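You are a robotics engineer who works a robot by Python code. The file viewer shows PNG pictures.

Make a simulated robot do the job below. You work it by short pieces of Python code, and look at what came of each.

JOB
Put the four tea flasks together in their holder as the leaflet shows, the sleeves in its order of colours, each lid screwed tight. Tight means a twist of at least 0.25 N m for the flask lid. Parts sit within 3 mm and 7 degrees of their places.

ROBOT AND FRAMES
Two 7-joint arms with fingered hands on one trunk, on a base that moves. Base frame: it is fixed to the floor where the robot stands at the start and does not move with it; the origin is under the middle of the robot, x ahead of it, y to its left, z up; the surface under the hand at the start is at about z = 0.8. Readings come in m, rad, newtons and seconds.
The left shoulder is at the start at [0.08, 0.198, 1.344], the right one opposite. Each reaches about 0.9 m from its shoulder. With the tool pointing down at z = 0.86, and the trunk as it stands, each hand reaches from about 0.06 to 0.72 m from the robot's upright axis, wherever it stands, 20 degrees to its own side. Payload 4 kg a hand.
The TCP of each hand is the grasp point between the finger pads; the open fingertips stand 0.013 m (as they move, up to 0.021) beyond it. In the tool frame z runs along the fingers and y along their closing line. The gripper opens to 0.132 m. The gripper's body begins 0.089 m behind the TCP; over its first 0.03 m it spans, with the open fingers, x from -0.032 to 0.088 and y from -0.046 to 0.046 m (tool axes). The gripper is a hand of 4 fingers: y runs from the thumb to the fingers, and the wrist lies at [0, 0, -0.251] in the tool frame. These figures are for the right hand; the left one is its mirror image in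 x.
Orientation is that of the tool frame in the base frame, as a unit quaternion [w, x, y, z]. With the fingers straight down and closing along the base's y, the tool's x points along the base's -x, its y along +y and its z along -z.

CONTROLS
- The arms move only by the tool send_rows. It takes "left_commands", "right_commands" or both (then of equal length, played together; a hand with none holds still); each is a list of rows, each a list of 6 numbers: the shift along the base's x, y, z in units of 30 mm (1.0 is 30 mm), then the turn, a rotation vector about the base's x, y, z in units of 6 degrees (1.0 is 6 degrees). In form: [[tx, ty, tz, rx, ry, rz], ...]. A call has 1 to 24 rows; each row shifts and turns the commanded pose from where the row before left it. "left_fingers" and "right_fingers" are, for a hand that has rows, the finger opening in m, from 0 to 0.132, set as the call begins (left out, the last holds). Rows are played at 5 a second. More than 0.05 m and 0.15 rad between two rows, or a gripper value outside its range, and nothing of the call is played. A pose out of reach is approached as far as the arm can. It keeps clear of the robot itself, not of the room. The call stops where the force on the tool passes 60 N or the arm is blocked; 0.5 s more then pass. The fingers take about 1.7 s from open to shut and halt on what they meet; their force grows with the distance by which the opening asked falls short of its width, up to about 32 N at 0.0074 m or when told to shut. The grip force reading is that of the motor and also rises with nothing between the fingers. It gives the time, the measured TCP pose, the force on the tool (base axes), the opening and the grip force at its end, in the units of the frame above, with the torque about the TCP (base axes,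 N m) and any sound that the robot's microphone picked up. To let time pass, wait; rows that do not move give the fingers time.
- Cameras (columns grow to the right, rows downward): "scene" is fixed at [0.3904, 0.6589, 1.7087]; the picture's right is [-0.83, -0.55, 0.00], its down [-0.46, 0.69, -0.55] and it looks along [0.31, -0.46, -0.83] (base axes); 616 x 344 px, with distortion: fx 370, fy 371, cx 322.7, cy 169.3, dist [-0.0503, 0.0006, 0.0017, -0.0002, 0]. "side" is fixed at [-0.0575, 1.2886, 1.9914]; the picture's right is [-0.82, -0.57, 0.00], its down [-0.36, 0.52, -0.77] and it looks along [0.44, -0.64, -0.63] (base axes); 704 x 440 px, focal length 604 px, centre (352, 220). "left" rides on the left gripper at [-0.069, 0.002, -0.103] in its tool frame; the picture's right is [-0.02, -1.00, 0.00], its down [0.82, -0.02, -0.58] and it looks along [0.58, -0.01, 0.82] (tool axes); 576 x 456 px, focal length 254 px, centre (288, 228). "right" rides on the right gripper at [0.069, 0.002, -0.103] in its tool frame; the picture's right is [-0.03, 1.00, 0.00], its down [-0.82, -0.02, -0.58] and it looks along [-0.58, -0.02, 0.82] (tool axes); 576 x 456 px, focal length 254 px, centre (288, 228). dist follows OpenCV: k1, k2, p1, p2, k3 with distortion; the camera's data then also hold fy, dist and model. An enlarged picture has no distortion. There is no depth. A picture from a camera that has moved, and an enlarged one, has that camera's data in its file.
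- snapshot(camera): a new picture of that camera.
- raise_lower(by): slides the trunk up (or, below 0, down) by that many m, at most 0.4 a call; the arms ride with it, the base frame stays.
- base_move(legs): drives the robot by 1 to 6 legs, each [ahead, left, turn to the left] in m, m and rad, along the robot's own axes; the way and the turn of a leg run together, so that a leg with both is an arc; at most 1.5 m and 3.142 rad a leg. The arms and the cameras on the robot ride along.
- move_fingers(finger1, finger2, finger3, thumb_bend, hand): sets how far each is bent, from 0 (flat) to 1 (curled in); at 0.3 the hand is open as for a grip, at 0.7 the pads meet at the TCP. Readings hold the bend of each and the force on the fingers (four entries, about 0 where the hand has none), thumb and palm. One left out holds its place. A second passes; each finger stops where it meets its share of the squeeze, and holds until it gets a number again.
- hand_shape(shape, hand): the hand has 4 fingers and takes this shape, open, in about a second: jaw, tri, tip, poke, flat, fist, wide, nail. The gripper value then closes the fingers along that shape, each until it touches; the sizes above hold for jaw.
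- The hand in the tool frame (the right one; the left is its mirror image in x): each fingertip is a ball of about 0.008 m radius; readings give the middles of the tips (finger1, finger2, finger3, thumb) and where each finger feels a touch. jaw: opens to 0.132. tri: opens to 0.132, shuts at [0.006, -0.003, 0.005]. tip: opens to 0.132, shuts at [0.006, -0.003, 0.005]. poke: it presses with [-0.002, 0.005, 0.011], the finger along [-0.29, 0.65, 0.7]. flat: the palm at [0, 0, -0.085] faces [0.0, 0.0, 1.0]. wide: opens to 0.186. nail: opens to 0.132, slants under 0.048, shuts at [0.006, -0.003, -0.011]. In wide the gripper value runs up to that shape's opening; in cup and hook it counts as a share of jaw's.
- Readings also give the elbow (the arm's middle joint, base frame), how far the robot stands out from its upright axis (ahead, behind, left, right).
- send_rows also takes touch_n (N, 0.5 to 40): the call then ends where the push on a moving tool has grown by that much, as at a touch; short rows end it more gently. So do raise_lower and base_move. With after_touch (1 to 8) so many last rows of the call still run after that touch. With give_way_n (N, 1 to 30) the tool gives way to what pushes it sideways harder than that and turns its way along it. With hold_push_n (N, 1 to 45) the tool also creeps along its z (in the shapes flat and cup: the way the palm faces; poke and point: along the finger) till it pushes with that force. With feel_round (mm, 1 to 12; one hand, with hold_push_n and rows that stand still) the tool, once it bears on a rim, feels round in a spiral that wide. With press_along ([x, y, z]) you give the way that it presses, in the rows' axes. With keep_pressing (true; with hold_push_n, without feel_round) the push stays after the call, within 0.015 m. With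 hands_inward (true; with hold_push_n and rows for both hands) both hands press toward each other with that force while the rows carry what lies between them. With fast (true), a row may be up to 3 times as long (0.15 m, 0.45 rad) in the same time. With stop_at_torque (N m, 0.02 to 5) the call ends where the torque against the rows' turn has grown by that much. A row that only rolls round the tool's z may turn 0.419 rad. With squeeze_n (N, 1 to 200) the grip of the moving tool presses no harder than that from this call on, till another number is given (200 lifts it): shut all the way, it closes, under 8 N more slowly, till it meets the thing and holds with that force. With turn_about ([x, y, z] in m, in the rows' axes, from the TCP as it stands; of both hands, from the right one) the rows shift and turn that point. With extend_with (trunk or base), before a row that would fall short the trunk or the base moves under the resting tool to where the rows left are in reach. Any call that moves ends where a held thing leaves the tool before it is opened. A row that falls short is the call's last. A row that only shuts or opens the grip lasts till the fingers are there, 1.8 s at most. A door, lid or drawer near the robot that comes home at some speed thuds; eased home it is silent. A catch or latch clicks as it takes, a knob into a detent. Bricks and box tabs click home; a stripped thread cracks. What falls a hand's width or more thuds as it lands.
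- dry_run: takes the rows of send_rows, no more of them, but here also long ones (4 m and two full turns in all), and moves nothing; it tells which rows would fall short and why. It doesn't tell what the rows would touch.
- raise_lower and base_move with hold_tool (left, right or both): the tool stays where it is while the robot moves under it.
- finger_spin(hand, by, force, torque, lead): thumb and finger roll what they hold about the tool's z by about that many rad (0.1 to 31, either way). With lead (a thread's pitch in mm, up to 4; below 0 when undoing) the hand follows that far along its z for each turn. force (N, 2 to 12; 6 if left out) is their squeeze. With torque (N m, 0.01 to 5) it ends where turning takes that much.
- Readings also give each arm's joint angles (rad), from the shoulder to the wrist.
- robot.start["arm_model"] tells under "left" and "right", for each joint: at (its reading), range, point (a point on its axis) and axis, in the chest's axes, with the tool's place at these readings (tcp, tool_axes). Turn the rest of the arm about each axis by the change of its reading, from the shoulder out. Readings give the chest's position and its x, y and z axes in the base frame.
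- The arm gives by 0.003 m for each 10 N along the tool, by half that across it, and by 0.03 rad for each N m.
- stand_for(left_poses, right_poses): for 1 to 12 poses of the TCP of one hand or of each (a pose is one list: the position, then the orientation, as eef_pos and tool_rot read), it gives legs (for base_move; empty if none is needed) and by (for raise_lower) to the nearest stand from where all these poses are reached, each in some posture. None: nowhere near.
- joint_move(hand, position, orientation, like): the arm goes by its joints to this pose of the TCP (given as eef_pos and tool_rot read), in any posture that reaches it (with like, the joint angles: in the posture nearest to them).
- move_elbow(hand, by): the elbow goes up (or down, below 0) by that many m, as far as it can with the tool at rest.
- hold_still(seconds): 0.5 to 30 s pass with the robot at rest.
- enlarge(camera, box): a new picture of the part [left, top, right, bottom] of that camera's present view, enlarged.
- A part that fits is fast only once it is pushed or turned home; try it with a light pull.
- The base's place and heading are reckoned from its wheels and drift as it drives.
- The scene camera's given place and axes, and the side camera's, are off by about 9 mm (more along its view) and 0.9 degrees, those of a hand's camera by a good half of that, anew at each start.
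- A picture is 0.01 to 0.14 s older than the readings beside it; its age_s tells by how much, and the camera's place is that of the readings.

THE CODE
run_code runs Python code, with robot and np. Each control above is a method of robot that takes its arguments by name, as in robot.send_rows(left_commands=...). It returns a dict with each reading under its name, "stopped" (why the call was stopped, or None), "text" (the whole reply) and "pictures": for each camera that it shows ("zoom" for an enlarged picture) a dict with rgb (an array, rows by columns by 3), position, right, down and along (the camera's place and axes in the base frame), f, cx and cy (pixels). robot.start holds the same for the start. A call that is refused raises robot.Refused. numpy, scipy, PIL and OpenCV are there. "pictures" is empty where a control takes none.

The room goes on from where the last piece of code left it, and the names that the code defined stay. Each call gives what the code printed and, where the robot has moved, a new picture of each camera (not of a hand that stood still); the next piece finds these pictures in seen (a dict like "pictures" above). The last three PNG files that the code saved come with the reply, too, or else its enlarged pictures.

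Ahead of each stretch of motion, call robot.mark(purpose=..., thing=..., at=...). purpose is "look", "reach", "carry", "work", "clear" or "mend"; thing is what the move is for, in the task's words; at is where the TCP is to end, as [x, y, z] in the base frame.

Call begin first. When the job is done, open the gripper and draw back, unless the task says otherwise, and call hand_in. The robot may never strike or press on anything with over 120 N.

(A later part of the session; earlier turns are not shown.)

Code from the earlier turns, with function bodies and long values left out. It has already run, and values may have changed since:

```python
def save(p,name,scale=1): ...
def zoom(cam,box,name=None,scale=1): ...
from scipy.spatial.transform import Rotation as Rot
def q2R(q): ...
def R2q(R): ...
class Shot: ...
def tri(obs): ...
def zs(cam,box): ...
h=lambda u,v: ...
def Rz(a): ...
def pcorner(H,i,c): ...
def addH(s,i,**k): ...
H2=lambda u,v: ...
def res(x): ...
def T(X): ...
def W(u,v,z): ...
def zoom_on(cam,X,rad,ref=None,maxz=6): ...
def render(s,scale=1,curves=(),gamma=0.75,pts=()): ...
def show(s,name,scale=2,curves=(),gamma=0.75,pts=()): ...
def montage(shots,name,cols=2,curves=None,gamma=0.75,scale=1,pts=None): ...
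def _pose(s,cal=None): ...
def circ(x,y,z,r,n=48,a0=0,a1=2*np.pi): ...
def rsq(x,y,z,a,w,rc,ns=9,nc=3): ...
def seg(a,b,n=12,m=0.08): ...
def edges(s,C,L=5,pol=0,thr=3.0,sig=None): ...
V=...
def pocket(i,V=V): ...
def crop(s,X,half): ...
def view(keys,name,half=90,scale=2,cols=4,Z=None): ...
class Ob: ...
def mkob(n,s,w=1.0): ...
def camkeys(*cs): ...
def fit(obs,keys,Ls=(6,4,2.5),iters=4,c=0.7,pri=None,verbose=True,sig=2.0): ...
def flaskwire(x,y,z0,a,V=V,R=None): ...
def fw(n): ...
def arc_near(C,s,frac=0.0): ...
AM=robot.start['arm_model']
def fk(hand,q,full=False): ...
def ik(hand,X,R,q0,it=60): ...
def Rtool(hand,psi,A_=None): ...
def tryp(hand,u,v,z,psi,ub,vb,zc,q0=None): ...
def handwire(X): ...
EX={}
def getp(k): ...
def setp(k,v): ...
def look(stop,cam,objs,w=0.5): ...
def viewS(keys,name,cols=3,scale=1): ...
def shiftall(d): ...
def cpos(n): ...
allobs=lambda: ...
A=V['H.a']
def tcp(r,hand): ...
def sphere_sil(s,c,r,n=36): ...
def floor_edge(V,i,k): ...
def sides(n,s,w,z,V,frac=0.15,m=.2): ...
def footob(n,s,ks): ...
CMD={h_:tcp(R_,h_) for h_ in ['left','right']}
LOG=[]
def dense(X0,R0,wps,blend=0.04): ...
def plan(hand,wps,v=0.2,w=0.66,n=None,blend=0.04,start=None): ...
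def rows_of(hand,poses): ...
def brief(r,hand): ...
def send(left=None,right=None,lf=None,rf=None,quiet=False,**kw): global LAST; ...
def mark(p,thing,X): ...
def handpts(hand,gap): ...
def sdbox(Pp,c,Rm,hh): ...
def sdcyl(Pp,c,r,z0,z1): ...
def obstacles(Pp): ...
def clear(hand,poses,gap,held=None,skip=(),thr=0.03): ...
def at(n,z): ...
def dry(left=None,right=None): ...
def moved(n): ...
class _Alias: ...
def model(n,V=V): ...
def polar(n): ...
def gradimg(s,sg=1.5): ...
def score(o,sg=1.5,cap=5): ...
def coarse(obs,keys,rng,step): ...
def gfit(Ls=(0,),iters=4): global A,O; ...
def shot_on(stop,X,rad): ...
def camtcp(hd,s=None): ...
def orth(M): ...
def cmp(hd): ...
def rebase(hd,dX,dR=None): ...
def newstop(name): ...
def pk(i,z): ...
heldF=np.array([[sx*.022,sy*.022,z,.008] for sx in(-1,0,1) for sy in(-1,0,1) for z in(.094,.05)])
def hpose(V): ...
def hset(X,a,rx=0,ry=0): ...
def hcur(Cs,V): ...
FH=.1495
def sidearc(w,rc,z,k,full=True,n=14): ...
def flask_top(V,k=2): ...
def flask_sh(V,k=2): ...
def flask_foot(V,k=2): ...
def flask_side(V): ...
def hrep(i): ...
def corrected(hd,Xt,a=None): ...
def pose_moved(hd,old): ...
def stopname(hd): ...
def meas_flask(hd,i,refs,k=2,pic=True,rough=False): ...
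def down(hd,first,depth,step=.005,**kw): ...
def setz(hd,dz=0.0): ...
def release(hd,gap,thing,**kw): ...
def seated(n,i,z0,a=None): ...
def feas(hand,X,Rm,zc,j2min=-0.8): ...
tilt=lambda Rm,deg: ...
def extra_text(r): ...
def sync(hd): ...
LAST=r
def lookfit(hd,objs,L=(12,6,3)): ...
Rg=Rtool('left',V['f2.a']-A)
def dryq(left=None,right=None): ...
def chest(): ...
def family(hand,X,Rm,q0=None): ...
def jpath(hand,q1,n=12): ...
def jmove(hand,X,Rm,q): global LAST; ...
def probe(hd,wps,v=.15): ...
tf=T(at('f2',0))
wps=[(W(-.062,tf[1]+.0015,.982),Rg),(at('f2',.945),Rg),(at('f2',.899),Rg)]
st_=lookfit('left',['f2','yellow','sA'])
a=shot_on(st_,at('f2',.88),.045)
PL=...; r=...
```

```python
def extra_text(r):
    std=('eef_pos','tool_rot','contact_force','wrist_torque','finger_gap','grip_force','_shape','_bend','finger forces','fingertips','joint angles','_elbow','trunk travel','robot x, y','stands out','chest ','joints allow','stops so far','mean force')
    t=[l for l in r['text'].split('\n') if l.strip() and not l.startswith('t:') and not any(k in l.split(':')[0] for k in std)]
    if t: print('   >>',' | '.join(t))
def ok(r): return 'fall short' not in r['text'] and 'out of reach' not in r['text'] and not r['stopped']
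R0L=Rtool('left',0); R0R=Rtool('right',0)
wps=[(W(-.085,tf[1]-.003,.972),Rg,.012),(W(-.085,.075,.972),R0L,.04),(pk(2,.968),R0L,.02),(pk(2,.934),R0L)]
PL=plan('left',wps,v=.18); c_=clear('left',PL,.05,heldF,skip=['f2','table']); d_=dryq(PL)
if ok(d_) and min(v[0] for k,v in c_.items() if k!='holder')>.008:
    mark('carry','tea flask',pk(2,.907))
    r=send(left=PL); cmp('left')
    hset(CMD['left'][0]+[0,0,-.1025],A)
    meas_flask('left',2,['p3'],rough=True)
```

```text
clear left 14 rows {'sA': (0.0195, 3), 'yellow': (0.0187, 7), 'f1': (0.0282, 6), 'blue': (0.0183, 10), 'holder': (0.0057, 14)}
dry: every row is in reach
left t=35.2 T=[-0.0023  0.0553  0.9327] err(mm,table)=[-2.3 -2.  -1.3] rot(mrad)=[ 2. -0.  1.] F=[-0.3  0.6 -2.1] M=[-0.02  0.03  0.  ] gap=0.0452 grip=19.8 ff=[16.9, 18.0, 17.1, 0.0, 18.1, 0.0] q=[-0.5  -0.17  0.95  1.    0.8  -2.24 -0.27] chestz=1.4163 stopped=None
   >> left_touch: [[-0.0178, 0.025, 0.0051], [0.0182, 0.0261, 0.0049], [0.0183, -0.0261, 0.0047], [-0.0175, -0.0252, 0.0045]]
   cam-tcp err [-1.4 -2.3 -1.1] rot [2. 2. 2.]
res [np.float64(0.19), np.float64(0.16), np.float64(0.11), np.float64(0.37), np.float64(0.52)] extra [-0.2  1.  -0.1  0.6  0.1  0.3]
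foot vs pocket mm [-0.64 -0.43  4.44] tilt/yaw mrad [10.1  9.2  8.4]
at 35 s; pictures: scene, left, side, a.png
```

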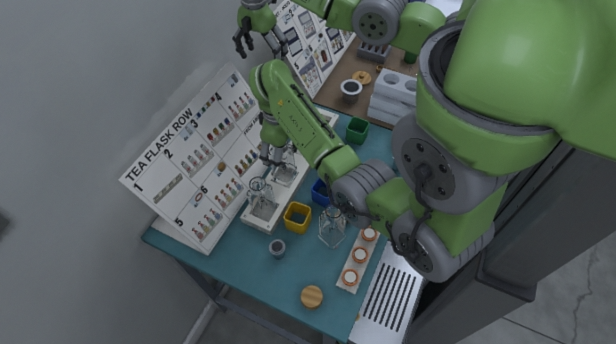

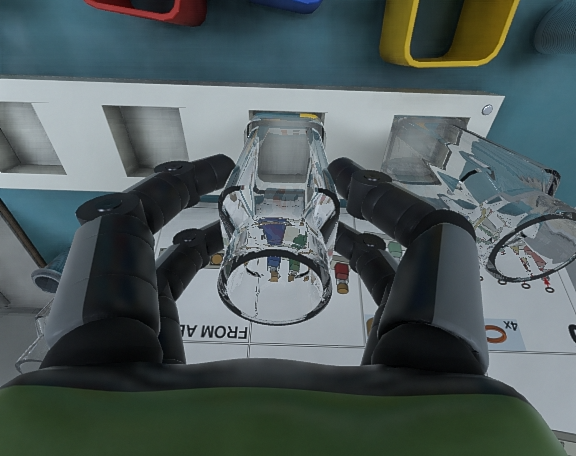

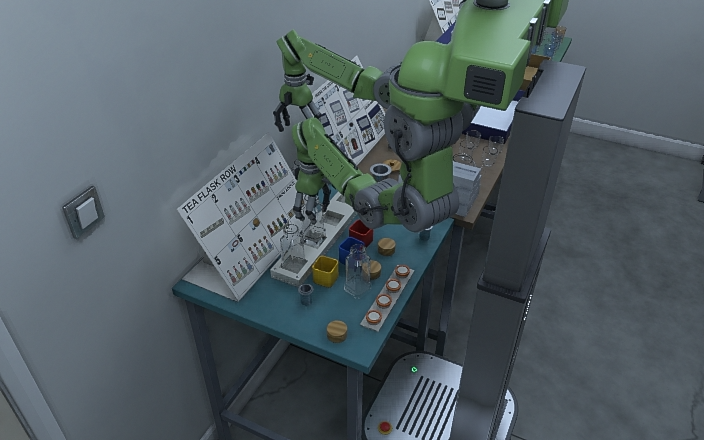

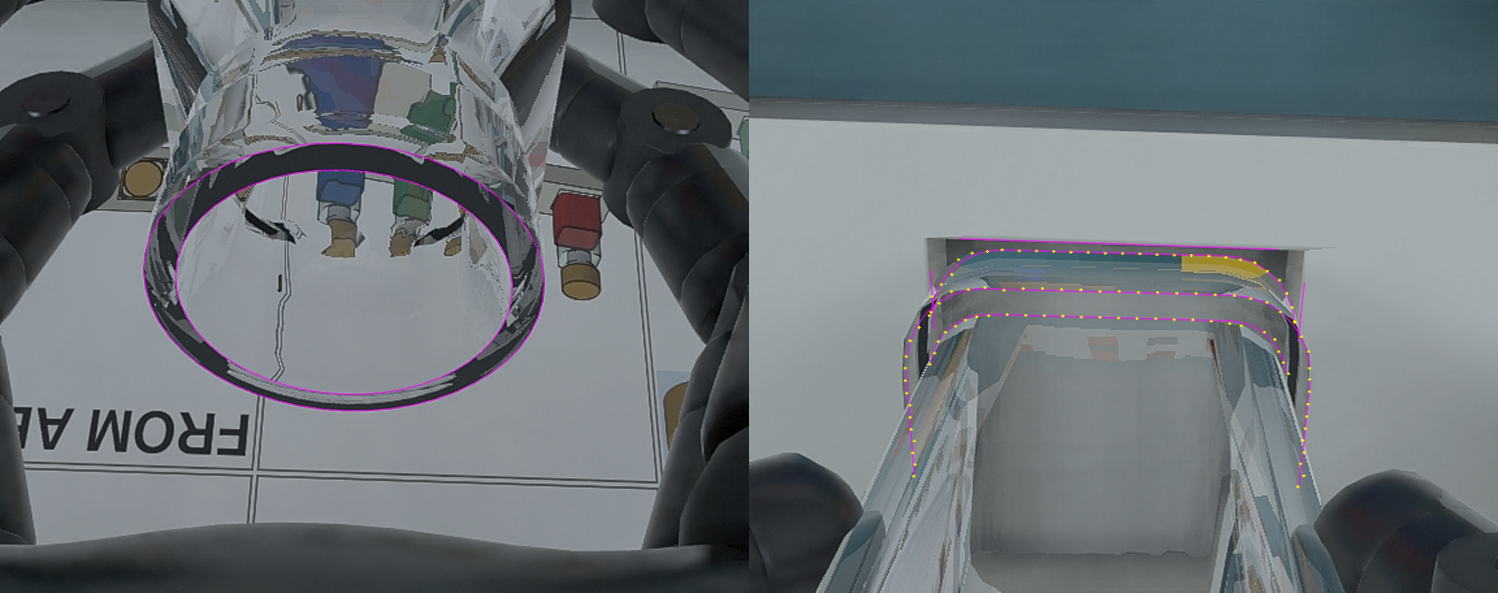

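```python
def zmeas(hd): return np.mean([LAST[hd+'_eef_pos'][2],camtcp(hd)[0][2]])
def insert_flask(hd,i):
    z0=zmeas(hd); h0=V['h.z']; e=z0-CMD[hd][0][2]
    tg=corrected(hd,pk(i,V['H.z']+.003))
    r=down(hd,tg,.029,touch_n=5); setz(hd,-e)
    print('foot below holder top (mm)',round((V['H.z']-(h0-(z0-zmeas(hd))))*1000,1)); return r
r=insert_flask('left',2)
```

```text
left t=37.4 T=[-0.0017  0.0572  0.9075] err(mm,table)=[-1.4 -1.5  3.9] rot(mrad)=[2. 2. 2.] F=[-0.7 -2.5 -2.2] M=[-0.13  0.04  0.03] gap=0.0452 grip=20.1 ff=[17.7, 18.9, 17.9, 0.0, 17.2, 0.1] q=[-0.49 -0.16  0.88  1.02  0.74 -2.13 -0.35] chestz=1.4163 stopped=stopped in row 7 (left hand): the force on the tool changed by as much as was asked; the commanded pose now lies on the row's line, as far along as the tool got
   >> left_touch: [[-0.0171, 0.0252, 0.0054], [0.0176, 0.0263, 0.0055], [0.0177, -0.0265, 0.0047], [-0.0164, -0.0246, 0.0048]] | stopped in row 7 (left hand): the force on the tool changed by as much as was asked; the commanded pose now lies on the row's line, as far along as the tool got
foot below holder top (mm) 21.4
at 37 s; pictures: scene, left, side
```

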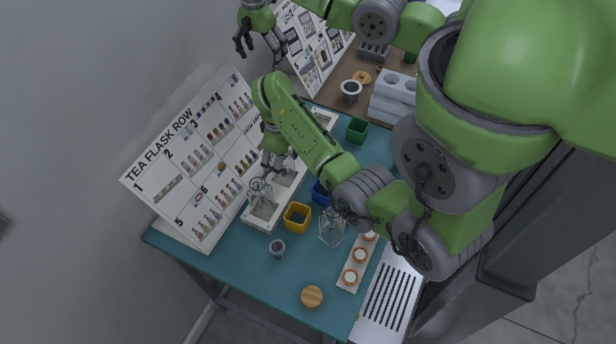

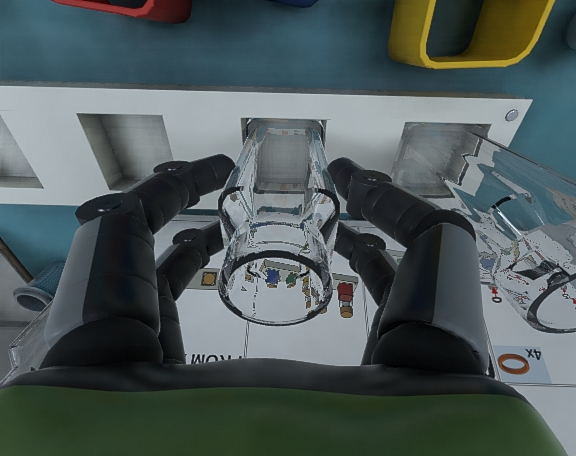

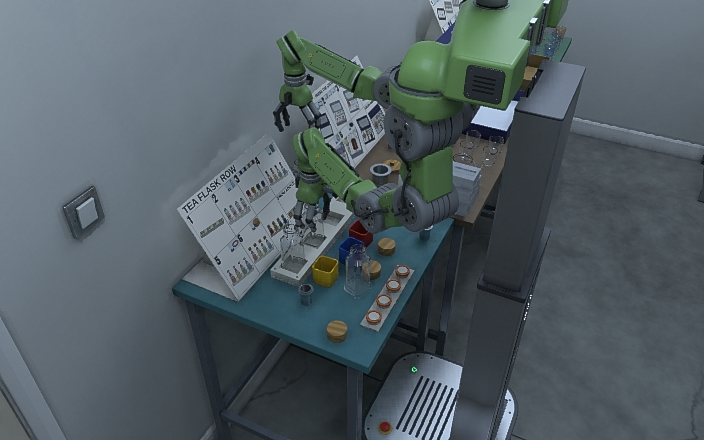

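```python
seated('f2',2,V['H.zf'])
release('left',.08,'tea flask')
X=CMD['left'][0]; RgL=Rtool('left',V['f3.a']-A); RgR=Rtool('right',np.pi/2+V['f4.a']-A)
PL=plan('left',[(np.r_[X[:2],.995],R0L),(at('f3',.99),RgL),(at('f3',.98),RgL)],v=.2,blend=.018)
PR=plan('right',[(at('f4',.975),RgR)],n=len(PL))
clear('left',PL,.08); clear('right',PR,.08); d_=dryq(PL,PR)
if ok(d_):
    mark('reach','tea flask',at('f4',.899))
    r=send(PL,PR); cmp('left'); cmp('right')
```

```text
clear left 9 rows {'f1': (0.0253, 1), 'f2': (0.0097, 1), 'f3': (0.0274, 9)}
clear right 9 rows {'leaflet': (0.0154, 7), 'f4': (0.0248, 9)}
dry: every row is in reach
left t=41.7 T=[-0.1931  0.1559  0.9788] err(mm,table)=[-0.9  0.4 -1.2] rot(mrad)=[-0. -2.  6.] F=[-0.7 -0.3  0. ] M=[ 0.03  0.03 -0.01] gap=0.0794 grip=0.1 ff=[0.0, 0.0, 0.0, 0.1, 0.0, 0.1] q=[-0.51 -1.07  1.16  1.79  0.92 -2.41 -0.38] chestz=1.4147 stopped=None
right t=41.7 T=[ 0.1425 -0.1274  0.9764] err(mm,table)=[-1.7 -0.5  1.4] rot(mrad)=[-0.  0. -1.] F=[ 0.5 -0.2 -0.3] M=[-0.02 -0.02  0.01] gap=0.0801 grip=0.1 ff=[0.0, 0.0, 0.0, 0.0, 0.1, 0.1] q=[-0.02  0.23  0.98  0.48  2.43  2.09 -0.57] chestz=1.4147 stopped=None
   cam-tcp err [-0.3  0.5 -0.6] rot [ 0. -2.  5.]
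   cam-tcp err [-2.5 -0.2  1.6] rot [-2.  0. -0.]
at 42 s; pictures: scene, right, left, side
```

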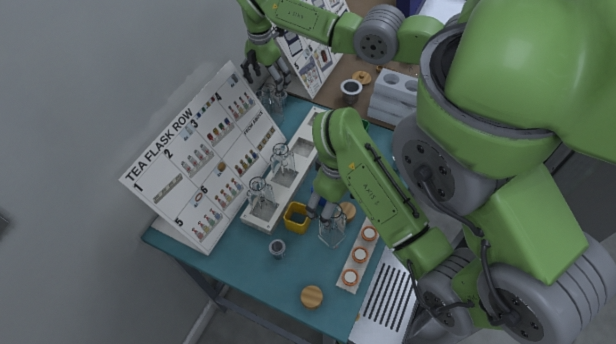

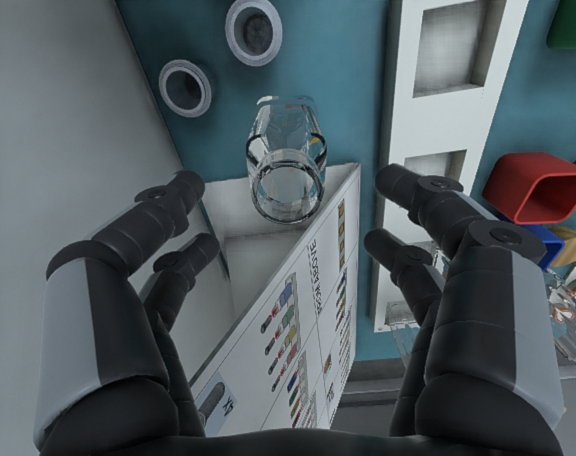

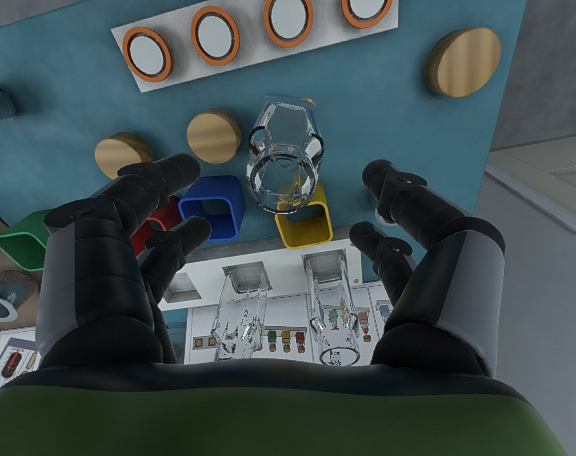

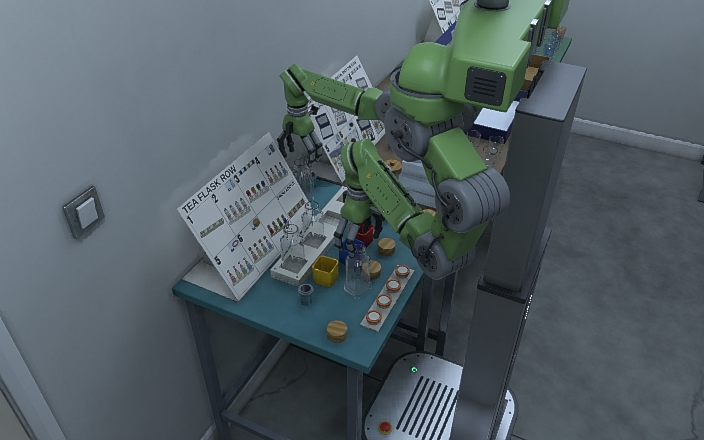

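```python
sl_=lookfit('left',['f3','r3','r4','lA','lB','blue']); sr_=lookfit('right',['f4','p4','sC','sD'])
def shoulder(n,k): return lambda V:[sidearc(V['fl.wb'],V['fl.rb'],V['fl.z']-FH+.117,k)@Rz(V[n+'.a']).T+[V[n+'.x'],V[n+'.y'],0]]
a=shot_on(sl_,at('f3',.88),.05); b=shot_on(sr_,at('f4',.88),.05)
oa=[footob('f3',a,[2]),Ob(a,shoulder('f3',2))]; ob=[footob('f4',b,[3]),Ob(b,shoulder('f4',3))]
print(coarse(oa,['f3.a'],.1,.005),coarse(ob,['f4.a'],.1,.005)); fit(oa+ob,['f3.a','f4.a'],Ls=(4,3))
w=zs('right',[100,0,260,190]); w.extra=EX[sr_]
montage([a,b,w],'a.png',3,[fw('f3'),fw('f4'),[np.array([W(u,-.25,V['zt']),W(u,-.08,V['zt'])]) for u in(.26,.27,.28)]])
print(V['f3.a']-A,V['f4.a']-A)
```

```text
l16 {'f3': (98, 0.17), 'r3': (147, 0.09), 'r4': (147, 0.09), 'lA': (49, 0.42), 'lB': (49, 0.65), 'blue': (77, 0.16)} [ 0.3 -0.  -0.5 -0.3  0.5  1.1]
r17 {'f4': (98, 0.14), 'p4': (43, 0.2), 'sC': (89, 0.09), 'sD': (98, 0.07)} [ 1.1  0.4  0.   0.4 -0.4 -1.1]
(np.float64(141.69390482608497), (np.float64(-0.1),)) (np.float64(169.44685928305597), (np.float64(8.326672684688674e-17),))
n 103 med 1.0 f3.a=-0.2006(7.3) f4.a=0.0316(8.1)
-0.35151753222547744 -0.11927088894588206
at 42 s; pictures: a.png
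```

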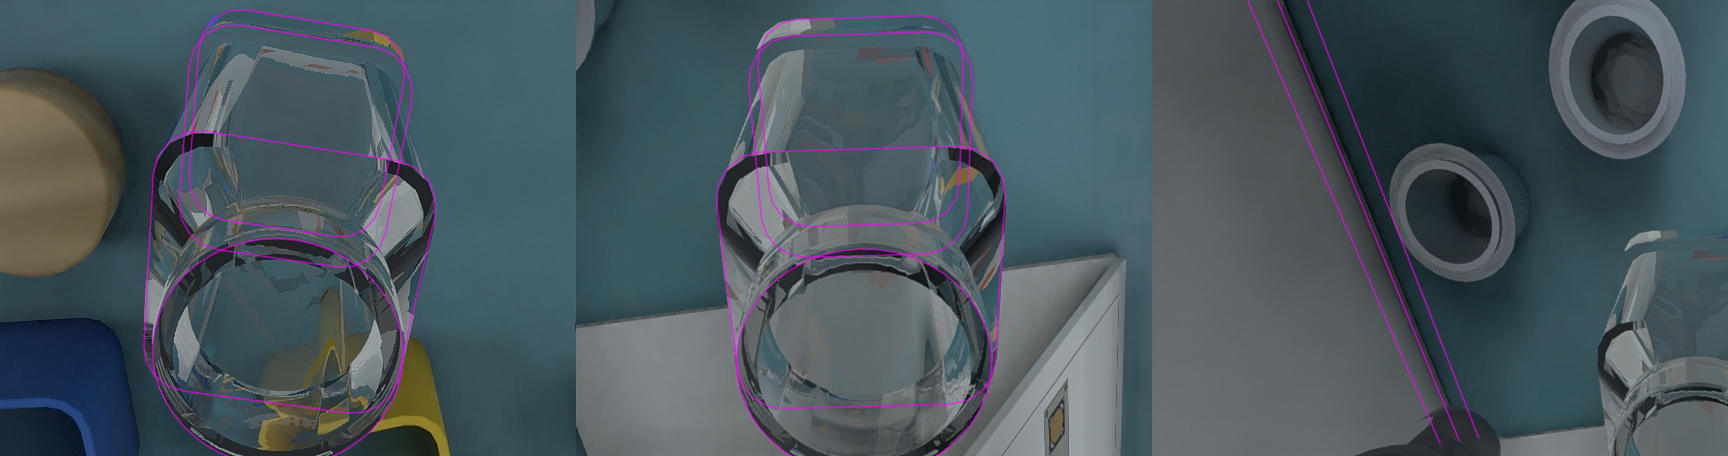

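```python
rebase('right',[-1.5,-.2,1.5]); rebase('left',[-.5,.4,-1],[0,-1,4])
RgR=Rtool('right',np.pi/2+V['f4.a']-A)
PR=plan('right',[(at('f4',.95),RgR),(at('f4',.899),RgR)],v=.12,blend=.01); clear('right',PR,.08); d_=dryq(right=PR)
if ok(d_):
    r=send(right=PR); cmp('right')
    if np.linalg.norm(np.array(r['right_eef_pos'])-CMD['right'][0])<.003:
        r=send(right=[CMD['right']],rf=0.0,squeeze_n=20); print(r['right_fingertips'])
```

```text
clear right 5 rows {'leaflet': (0.0143, 5), 'f4': (0.0107, 5)}
dry: every row is in reach
right t=43.1 T=[ 0.1464 -0.1263  0.8993] err(mm,table)=[2.2 0.7 0.3] rot(mrad)=[ 0.  3. -3.] F=[-1.4 -0.1  0.5] M=[-0.02  0.03 -0.03] gap=0.0801 grip=0.0 ff=[0.1, 0.0, 0.0, 0.0, 0.0, 0.0] q=[-0.02  0.32  0.72  0.47  2.56  1.83 -0.44] chestz=1.419 stopped=None
   cam-tcp err [ 1.4  0.1 -0.8] rot [-1.  1. -2.]
right t=45.1 T=[ 0.1462 -0.1264  0.8988] err(mm,table)=[ 2.   0.6 -0.2] rot(mrad)=[ 0.  3. -0.] F=[-0.  -0.7  1.2] M=[0.01 0.02 0.  ] gap=0.0453 grip=19.6 ff=[18.3, 16.8, 15.8, 0.0, 19.3, 0.1] q=[-0.02  0.32  0.72  0.47  2.56  1.83 -0.44] chestz=1.419 stopped=None
   >> right_touch: [[0.0178, 0.0265, 0.0052], [-0.0158, 0.0261, 0.005], [-0.0165, -0.025, 0.0049], [0.0191, -0.0253, 0.005]]
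[[0.0189, 0.0309, 0.0052], [-0.0185, 0.0306, 0.0056], [-0.0176, -0.0288, 0.0058], [0.0193, -0.0296, 0.005]]
at 45 s; pictures: scene, right, side
```

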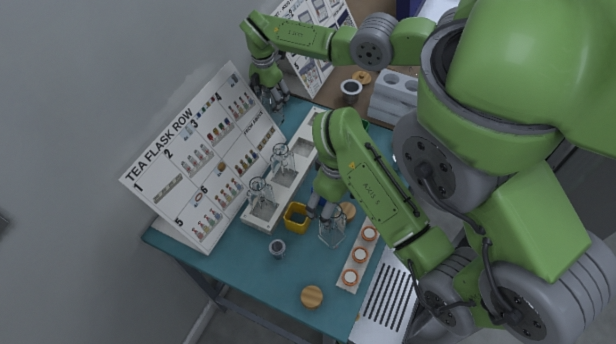

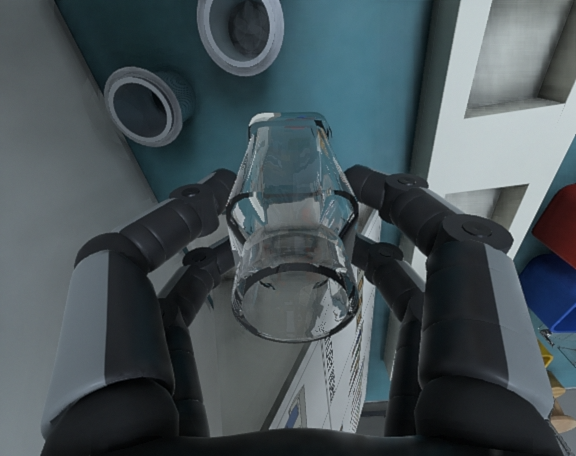

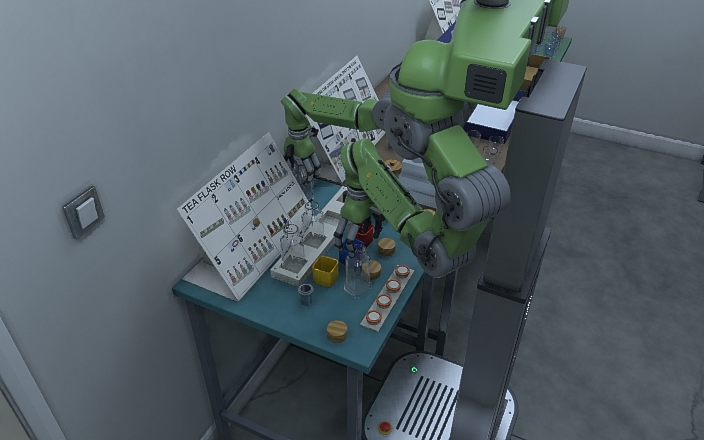

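```python
wps=[(W(.142,-.131,.955),RgR,.015),(W(.075,-.155,.957),Rtool('right',.9),.03),(pk(4,.955),R0R,.015),(pk(4,.934),R0R)]
PR=plan('right',wps,v=.16); c_=clear('right',PR,.05,heldF,skip=['f4','table']); d_=dryq(right=PR)
if ok(d_) and min(v[0] for k,v in c_.items() if k!='holder')>.008:
    mark('carry','tea flask',pk(4,.907))
    r=send(right=PR); cmp('right')
    hset(CMD['right'][0]+[0,0,-.1025],A)
    meas_flask('right',4,['p3'],rough=True)
```

```text
clear right 15 rows {'leaflet': (0.0113, 1), 'sC': (0.0201, 4), 'holder': (0.0057, 15)}
dry: every row is in reach
right t=48.5 T=[ 0.0018 -0.1731  0.9341] err(mm,table)=[ 1.8 -1.4  0.1] rot(mrad)=[-2.  0. -3.] F=[-0.3 -0.2 -2.7] M=[-0.01 -0.01  0.01] gap=0.0453 grip=20.0 ff=[18.5, 16.6, 15.7, 0.0, 19.0, 0.1] q=[ 0.09 -0.39  1.07  1.1   2.34  2.23  0.69] chestz=1.4213 stopped=None
   >> right_touch: [[0.0181, 0.0264, 0.0048], [-0.0164, 0.0262, 0.0052], [-0.0169, -0.0251, 0.0052], [0.0197, -0.0251, 0.0055]]
   cam-tcp err [0.9 0.  0.5] rot [-4.  0. -2.]
res [np.float64(0.15), np.float64(0.33), np.float64(0.13), np.float64(0.37), np.float64(0.57)] extra [-1.1  0.6  0.7  0.8  0.6 -0.2]
foot vs pocket mm [-0.66  0.47  5.71] tilt/yaw mrad [-12.7  -1.   -6.9]
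at 49 s; pictures: scene, right, side, a.png
```

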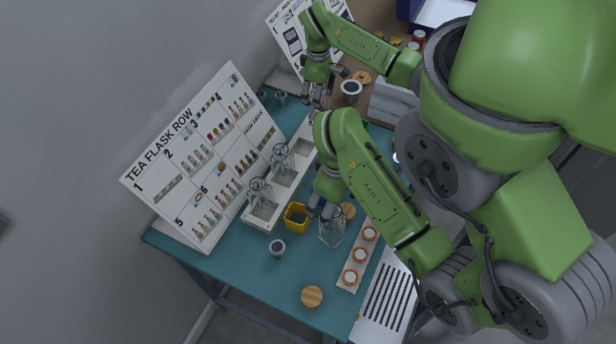

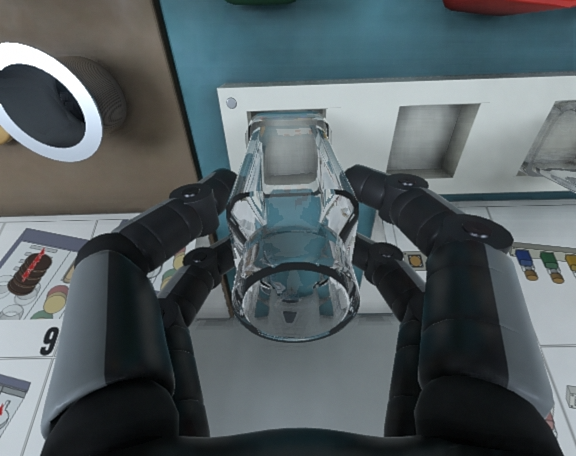

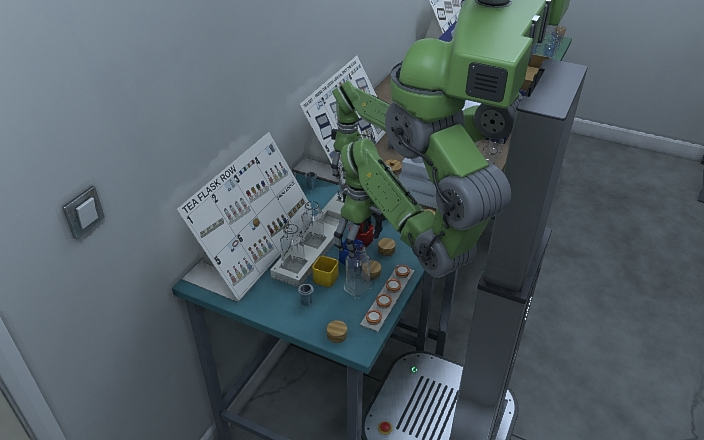

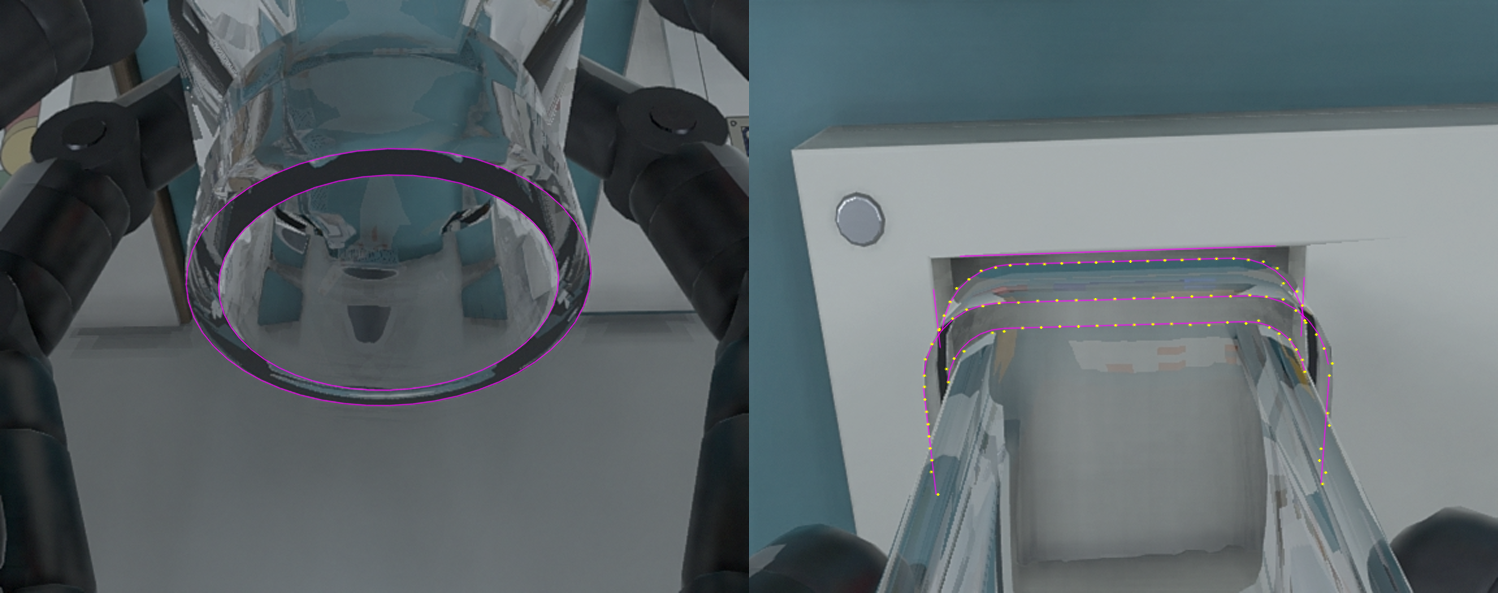

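```python
r=insert_flask('right',4)
```

```text
right t=50.7 T=[ 0.0028 -0.1745  0.9068] err(mm,table)=[ 2.  -1.   4.5] rot(mrad)=[-5. -2. -2.] F=[-0.4 -0.9 -1.3] M=[ 0.03  0.01 -0.07] gap=0.0455 grip=20.4 ff=[19.2, 16.9, 16.3, 0.0, 19.1, 0.1] q=[ 0.1  -0.35  0.98  1.1   2.42  2.13  0.73] chestz=1.4213 stopped=stopped in row 7 (right hand): the force on the tool changed by as much as was asked; the commanded pose now lies on the row's line, as far along as the tool got
   >> right_touch: [[0.0177, 0.0263, 0.0046], [-0.0162, 0.0262, 0.0046], [-0.0164, -0.0252, 0.0055], [0.0192, -0.0262, 0.0052]] | stopped in row 7 (right hand): the force on the tool changed by as much as was asked; the commanded pose now lies on the row's line, as far along as the tool got
foot below holder top (mm) 21.8
at 51 s; pictures: scene, right, side
```

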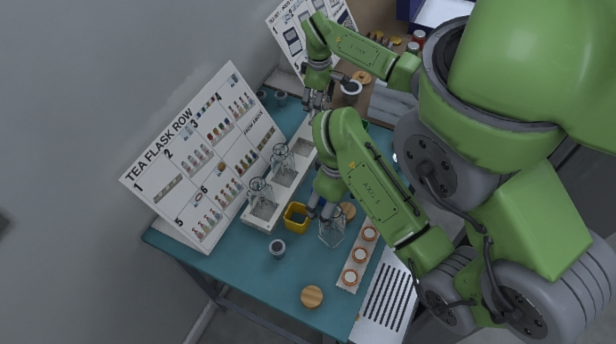

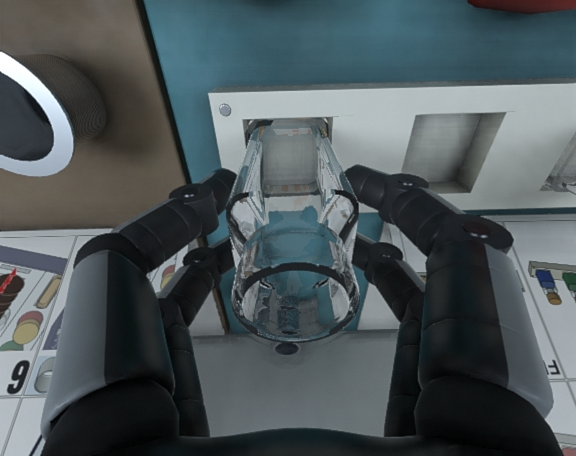

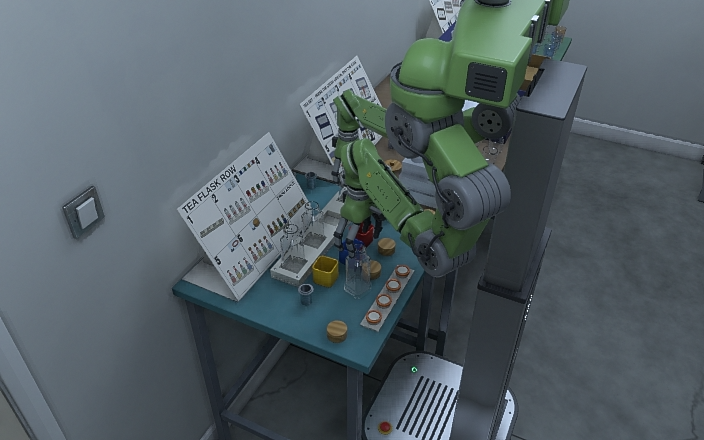

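```python
seated('f4',4,V['H.zf'])
release('right',.082,'tea flask')
X=CMD['right'][0]; RgL=Rtool('left',V['f3.a']-A); RgR=Rtool('right',V['green.a']-A); tx=T(X)
PR=plan('right',[(W(-.06,tx[1],.925),R0R),(at('green',.905),RgR)],v=.16,blend=.02)
PL=plan('left',[(at('f3',.955),RgL),(at('f3',.899),RgL)],n=len(PR),blend=.01)
c1=clear('left',PL,.08); c2=clear('right',PR,.082); d_=dryq(PL,PR)
print(probe('right',[(W(-.06,tx[1],.925),R0R),(at('green',.905),RgR),(at('green',.848),RgR),(at('green',.9),RgR),(W(-.085,-.1,1.0),RgR),(pk(3,1.02),R0R)],v=.2))
if ok(d_):
    mark('reach','tea flask',at('f3',.899))
    r=send(PL,PR); cmp('left'); cmp('right')
    if np.linalg.norm(np.array(r['left_eef_pos'])-CMD['left'][0])<.003:
        r=send(left=[CMD['left']],lf=0.0,squeeze_n=20)
```

```text
clear left 6 rows {'f3': (0.0107, 6)}
clear right 6 rows {'f4': (0.0094, 1), 'foam': (0.0299, 6)}
dry: every row is in reach
every row is in reach /13
left t=53.9 T=[-0.1915  0.1554  0.9243] err(mm,table)=[ 0.7 -0.2 25.3] rot(mrad)=[ 3.  3. -2.] F=[0.6 1.  0.5] M=[-0.03  0.   -0.01] gap=0.0794 grip=0.1 ff=[0.0, 0.0, 0.0, 0.1, 0.0, 0.1] q=[-0.51 -0.98  1.    1.73  0.77 -2.19 -0.64] chestz=1.4176 stopped=stopped in row 6 (right hand): the arm was blocked (arm near the robot's body); the commanded pose is now the measured one
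right t=53.9 T=[-0.0841 -0.1785  0.9152] err(mm,table)=[38.2  8.1 10.2] rot(mrad)=[-2.  0. 11.] F=[ 0.1  0.7 -0.6] M=[0.   0.01 0.04] gap=0.0805 grip=0.1 ff=[0.0, 0.0, 0.0, 0.0, 0.1, 0.0] q=[ 0.14 -0.69  1.04  1.42  2.35  2.22  0.65] chestz=1.4176 stopped=stopped in row 6 (right hand): the arm was blocked (arm near the robot's body); the commanded pose is now the measured one
   >> the right upper arm leant on something, up to 14 N | stopped in row 6 (right hand): the arm was blocked (arm near the robot's body); the commanded pose is now the measured one
   cam-tcp err [ 0.2  0.1 25.6] rot [ 2.  2. -2.]
   cam-tcp err [37.7  6.6 12.1] rot [-3. -1. 13.]
at 54 s; pictures: scene, right, left, side
```

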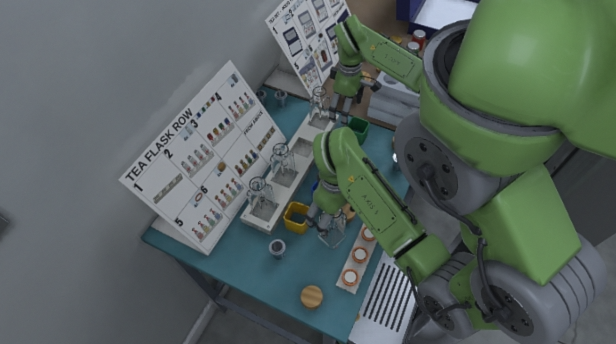

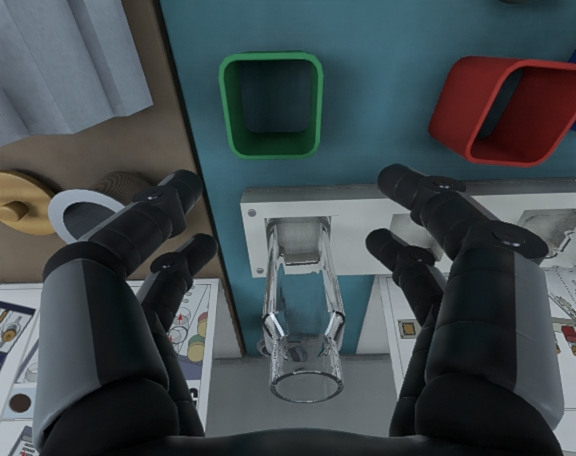

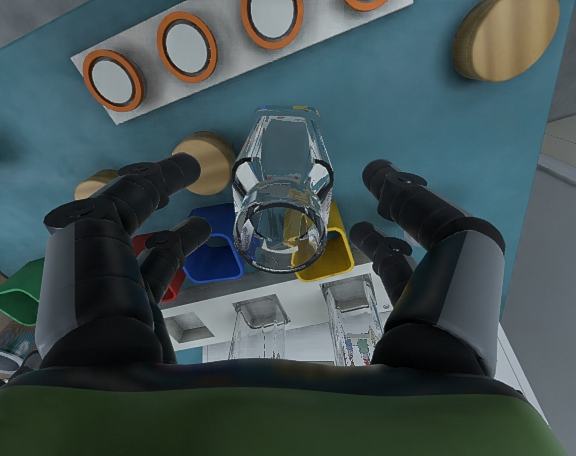

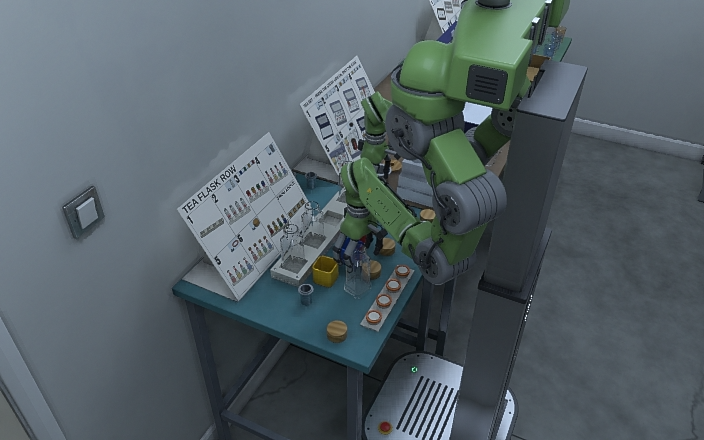

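```python
sync('left'); sync('right')
def sim(hand,poses,q0=None,start=None,wts=None,sub=2,ch=None):
    c,CA=ch or chest(); q=np.array(LAST[hand+'_joint angles'] if q0 is None else q0,float); out=[]; prev=start or CMD[hand]
    lo,hi=np.array(AM[hand]['range']).T; Wt=np.ones(7) if wts is None else wts
    for X,Rm in poses:
        for f in np.arange(1,sub+1)/sub:
            x=prev[0]+f*(X-prev[0]); Rr=Rot.from_rotvec(f*Rot.from_matrix(Rm@prev[1].T).as_rotvec()).as_matrix()@prev[1]
            q,e=ik(hand,CA.T@(x-c),CA.T@Rr,q,15)
        out.append((q.copy(),e)); prev=(X,Rm)
    return out
for hd in ['left','right']:
    pr=None
    for cm,rd,_ in LOG:
        if pr is not None:
            X0,R0_=tcp(pr,hd); X1,R1=tcp(rd,hd)
            if np.linalg.norm(X1-X0)>.03 and abs(rd['chest position'][2]-pr['chest position'][2])<.02:
                ps=plan(hd,[(X1,R1)],n=8,start=(X0,R0_)); q=sim(hd,ps,pr[hd+'_joint angles'],(X0,R0_),ch=(np.array(rd['chest position']),np.array(rd['chest axes']).T))[-1][0]
                print(hd,np.round(T(X1),2),'from',np.round(pr[hd+'_joint angles'][1:4],2),'real',np.round(rd[hd+'_joint angles'][1:4],2),'sim',np.round(q[1:4],2),'j3pt',np.round(fk(hd,rd[hd+'_joint angles'],True)[2][2][:2],3))
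        pr=rd
for n,z in [('green',.905),('green',.848)]:
    print(n,z)
    for q in family('right',at(n,z),RgR)[::2]:
        p=fk('right',q,True)[2]; print('  ',np.round(q,2),'j3',np.round(p[2],3),'elbow z',round(p[3][2]+1.418,3))
print(LAST['right_elbow'])
```

```text
left [0.02 0.26 0.9 ] from [-0.46  1.48  1.03] real [-0.33  1.16  1.04] sim [-0.21  0.91  1.25] j3pt [0.023 0.195]
left [0.   0.17 0.94] from [-0.32  1.16  1.03] real [-0.44  1.38  0.98] sim [-0.42  1.35  1.01] j3pt [0.008 0.212]
left [-0.07  0.29  1.  ] from [-0.44  1.28  1.03] real [-0.86  1.67  1.24] sim [-0.84  1.66  1.24] j3pt [-0.049  0.181]
left [-0.09  0.33  0.9 ] from [-0.59  1.1   1.44] real [-0.57  0.81  1.54] sim [-0.56  0.8   1.55] j3pt [-0.01   0.174]
left [-0.    0.06  0.93] from [-0.57  0.81  1.54] real [-0.17  0.95  1.  ] sim [-0.14  0.88  1.06] j3pt [0.053 0.21 ]
left [-0.19  0.16  0.98] from [-0.16  0.88  1.01] real [-1.07  1.16  1.79] sim [-1.08  1.17  1.79] j3pt [-0.051  0.269]
left [-0.19  0.16  0.92] from [-1.07  1.16  1.78] real [-0.98  1.    1.73] sim [-0.94  0.97  1.74] j3pt [-0.044  0.264]
right [ 0.14 -0.13  0.98] from [0.26 1.21 0.38] real [0.23 0.98 0.48] sim [0.24 0.95 0.51] j3pt [ 0.116 -0.198]
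right [ 0.15 -0.13  0.9 ] from [0.23 0.98 0.48] real [0.32 0.72 0.47] sim [0.35 0.69 0.46] j3pt [ 0.13  -0.198]
right [ 0.   -0.17  0.93] from [0.32 0.72 0.47] real [-0.39  1.07  1.1 ] sim [-0.39  1.09  1.06] j3pt [ 0.015 -0.193]
right [-0.08 -0.18  0.92] from [-0.35  0.98  1.1 ] real [-0.69  1.04  1.42] sim [-0.7   1.09  1.37] j3pt [-0.028 -0.184]
green 0.905
   [ 0.18  0.   -0.45  2.38  2.15  2.5   0.42] j3 [ 0.078 -0.199 -0.168] elbow z 1.083
   [ 0.18 -0.07 -0.31  2.32  2.14  2.52  0.41] j3 [ 0.067 -0.197 -0.167] elbow z 1.081
   [ 0.18 -0.19 -0.07  2.19  2.14  2.51  0.41] j3 [ 0.046 -0.193 -0.165] elbow z 1.082
   [ 0.18 -0.32  0.17  2.07  2.17  2.48  0.44] j3 [ 0.027 -0.189 -0.16 ] elbow z 1.087
   [ 0.18 -0.44  0.39  1.94  2.22  2.41  0.49] j3 [ 0.008 -0.186 -0.152] elbow z 1.096
   [ 0.18 -0.56  0.6   1.8   2.27  2.34  0.54] j3 [-0.01  -0.182 -0.142] elbow z 1.109
   [ 0.18 -0.68  0.81  1.66  2.33  2.25  0.6 ] j3 [-0.026 -0.179 -0.131] elbow z 1.125
   [ 0.18 -0.79  1.    1.52  2.39  2.15  0.66] j3 [-0.04  -0.177 -0.118] elbow z 1.144
   [ 0.18 -0.91  1.2   1.37  2.45  2.05  0.72] j3 [-0.052 -0.175 -0.104] elbow z 1.164
   [ 0.18 -1.02  1.39  1.22  2.51  1.94  0.78] j3 [-0.063 -0.173 -0.088] elbow z 1.186
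   [ 0.18 -1.12  1.58  1.06  2.56  1.83  0.83] j3 [-0.071 -0.171 -0.073] elbow z 1.21
green 0.848
   [ 0.18 -0.02 -0.45  2.22  2.39  2.16  0.65] j3 [ 0.074 -0.198 -0.168] elbow z 1.084
   [ 0.18 -0.1  -0.31  2.15  2.38  2.17  0.65] j3 [ 0.062 -0.196 -0.167] elbow z 1.082
   [ 0.18 -0.22 -0.07  2.03  2.38  2.17  0.65] j3 [ 0.042 -0.192 -0.164] elbow z 1.083
   [ 0.18 -0.34  0.17  1.9   2.4   2.14  0.66] j3 [ 0.023 -0.188 -0.158] elbow z 1.088
   [ 0.18 -0.46  0.4   1.76  2.43  2.09  0.69] j3 [ 0.004 -0.185 -0.15 ] elbow z 1.098
   [ 0.18 -0.58  0.62  1.61  2.46  2.03  0.73] j3 [-0.013 -0.182 -0.141] elbow z 1.111
   [ 0.18 -0.69  0.83  1.46  2.5   1.95  0.77] j3 [-0.028 -0.179 -0.129] elbow z 1.127
   [ 0.18 -0.8   1.03  1.3   2.55  1.86  0.81] j3 [-0.041 -0.177 -0.117] elbow z 1.146
   [ 0.18 -0.9   1.23  1.13  2.59  1.77  0.86] j3 [-0.051 -0.175 -0.105] elbow z 1.167
   [ 0.18 -0.99  1.43  0.96  2.64  1.67  0.9 ] j3 [-0.06  -0.173 -0.093] elbow z 1.189
   [ 0.18 -1.06  1.61  0.77  2.68  1.57  0.94] j3 [-0.067 -0.172 -0.082] elbow z 1.212
[0.4351, -0.0097, 1.1433]
at 54 s; pictures: none, as the robot has not moved
```

```python
def colmargin(hand,q):
    p=fk(hand,q,True)[2][2]; return max(p[0]+.012,abs(p[1])+.065*np.sin(-q[0])-.188)
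def armcheck(hand,poses,q0=None,start=None,show_=True):
    S=sim(hand,poses,q0,start); m=[colmargin(hand,q) for q,e in S]; lo,hi=np.array(AM[hand]['range']).T
    lim=[np.minimum(q-lo,hi-q) for q,e in S]; lm=np.min(lim,0); ez=min(fk(hand,q,True)[2][3][2] for q,e in S)+LAST['chest position'][2]
    if show_: print(f'arm {hand}: column {min(m):.3f} (row {np.argmin(m)+1}, end {m[-1]:.3f}) ikerr {max(e for q,e in S)*1000:.1f} limit j{np.argmin(lm)+1} {lm.min():.2f} elbow z {ez:.2f} q {np.round(S[-1][0],2)}')
    return min(m),max(e for q,e in S),S
mark('mend','green sleeve',CMD['right'][0])
r=robot.move_elbow(hand='right',by=-0.052); LAST=r; extra_text(r); brief(r,'right'); cmp('right'); print(r['right_elbow'],colmargin('right',r['right_joint angles']))
```

```text
right t=54.9 T=[-0.0846 -0.1783  0.9156] err(mm,table)=[-0.2  0.9 -0.6] rot(mrad)=[ 0. -1. -1.] F=[ 0.8 -0.3  0.3] M=[ 0.02 -0.   -0.02] gap=0.0805 grip=0.1 ff=[0.0, 0.0, 0.0, 0.0, 0.0, 0.0] q=[ 0.14 -0.68  1.04  1.42  2.35  2.22  0.65] chestz=1.4183 stopped=None
   cam-tcp err [-0.2 -1.3  1.3] rot [-2. -0.  0.]
[0.4351, -0.0097, 1.1433] -0.012454191447356433
at 55 s; pictures: scene, side
```

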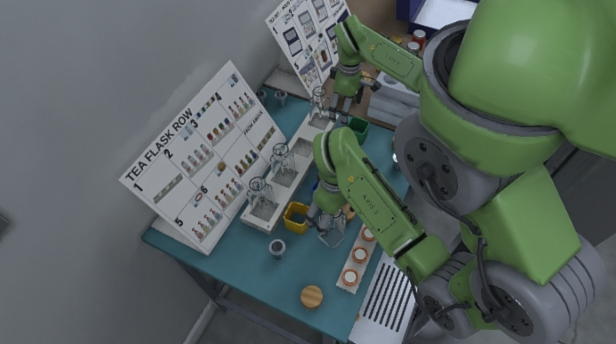

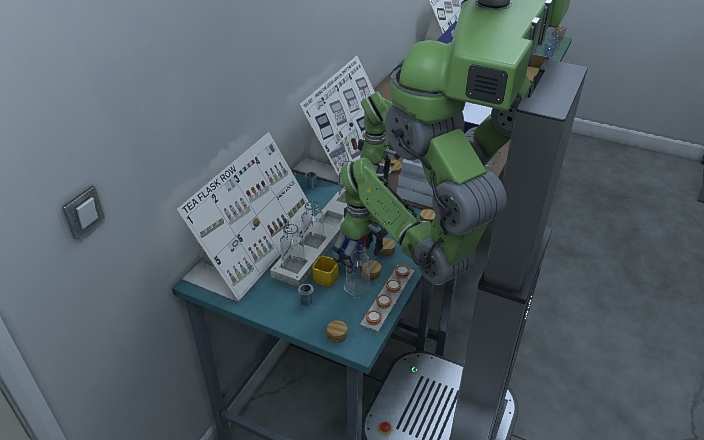

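```python
print(r['text'][-900:])
Xh=W(-.105,-.168,.905); fam=family('right',Xh,RgR); q=min(fam,key=lambda q:abs(q[2]-.25)); print(np.round(q,2),colmargin('right',q))
jp=jpath('right',q); print(np.array([T(p[0]) for p in jp])[::2]); clear('right',jp,.082)
q0=np.array(LAST['right_joint angles']); print(np.round([colmargin('right',q0+(q-q0)*t) for t in np.linspace(0,1,8)],3))
```

```text
6, 1.004, 1.726, 0.77, -2.189, -0.644]
left_elbow: [0.2949, 0.4149, 1.1582]
right_eef_pos: [0.7413, -0.0051, 0.9156]
right_tool_rot: [0.001, -0.071, 0.997, -0.001]
right_contact_force: [0.8, -0.2, 0.3]
right_wrist_torque: [0.02, 0.0, -0.02]
right_finger_gap: 0.0805
right_grip_force: 0.1
right_shape: jaw
right_bend: [0.45, 0.45, 0.45, 0.46]
right_finger forces: [0.0, 0.0, 0.0, 0.0, 0.0, 0.0]
right_fingertips: [[0.0174, 0.0498, 0.0044], [-0.0177, 0.0494, 0.0053], [-0.018, -0.0493, 0.0059], [0.019, -0.0488, 0.0052]]
right_joint angles: [0.136, -0.684, 1.04, 1.419, 2.351, 2.217, 0.654]
right_elbow: [0.4351, -0.0097, 1.1433]
trunk travel left (down, up): [-0.827, 0.013]
robot x, y, heading: [0.3403, 0.1697, 0.153]
stands out: [0.431, 0.275, 0.343, 0.312]
chest position: [0.3404, 0.1737, 1.4183]
chest axes: [[0.9886, 0.1505, -0.0004], [-0.1505, 0.9886, 0.0], [0.0004, 0.0, 1.0]]
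stops so far: 2
[ 0.1  -0.32  0.26  1.97  2.19  2.46  0.53] 0.036684193880906976
[[-0.0876 -0.1792  0.9161]
 [-0.0908 -0.1775  0.9113]
 [-0.0941 -0.1756  0.9076]
 [-0.0973 -0.1736  0.9053]
 [-0.1005 -0.1715  0.9042]
 [-0.1035 -0.1692  0.9044]]
clear right 12 rows {}
[-0.012 -0.009 -0.002  0.006  0.013  0.021  0.029  0.037]
at 55 s; pictures: none, as the robot has not moved
```

```python
mark('mend','green sleeve',Xh)
r=jmove('right',Xh,RgR,q); cmp('right'); print(colmargin('right',r['right_joint angles']))
```

```text
right t=57.2 T=[-0.1051 -0.169   0.9046] err(mm,table)=[-0.1 -1.  -0.4] rot(mrad)=[-2. -2.  3.] F=[ 0.4  1.1 -0.1] M=[ 0.03 -0.    0.01] gap=0.0805 grip=0.1 ff=[0.0, 0.0, 0.1, 0.0, 0.0, 0.0] q=[ 0.1  -0.73  0.97  1.52  2.37  2.19  0.71] chestz=1.4159 stopped=None
   cam-tcp err [-0.1  0.7 -0. ] rot [-4. -2.  3.]
-0.007798724423218412
at 57 s; pictures: scene, right, side
```

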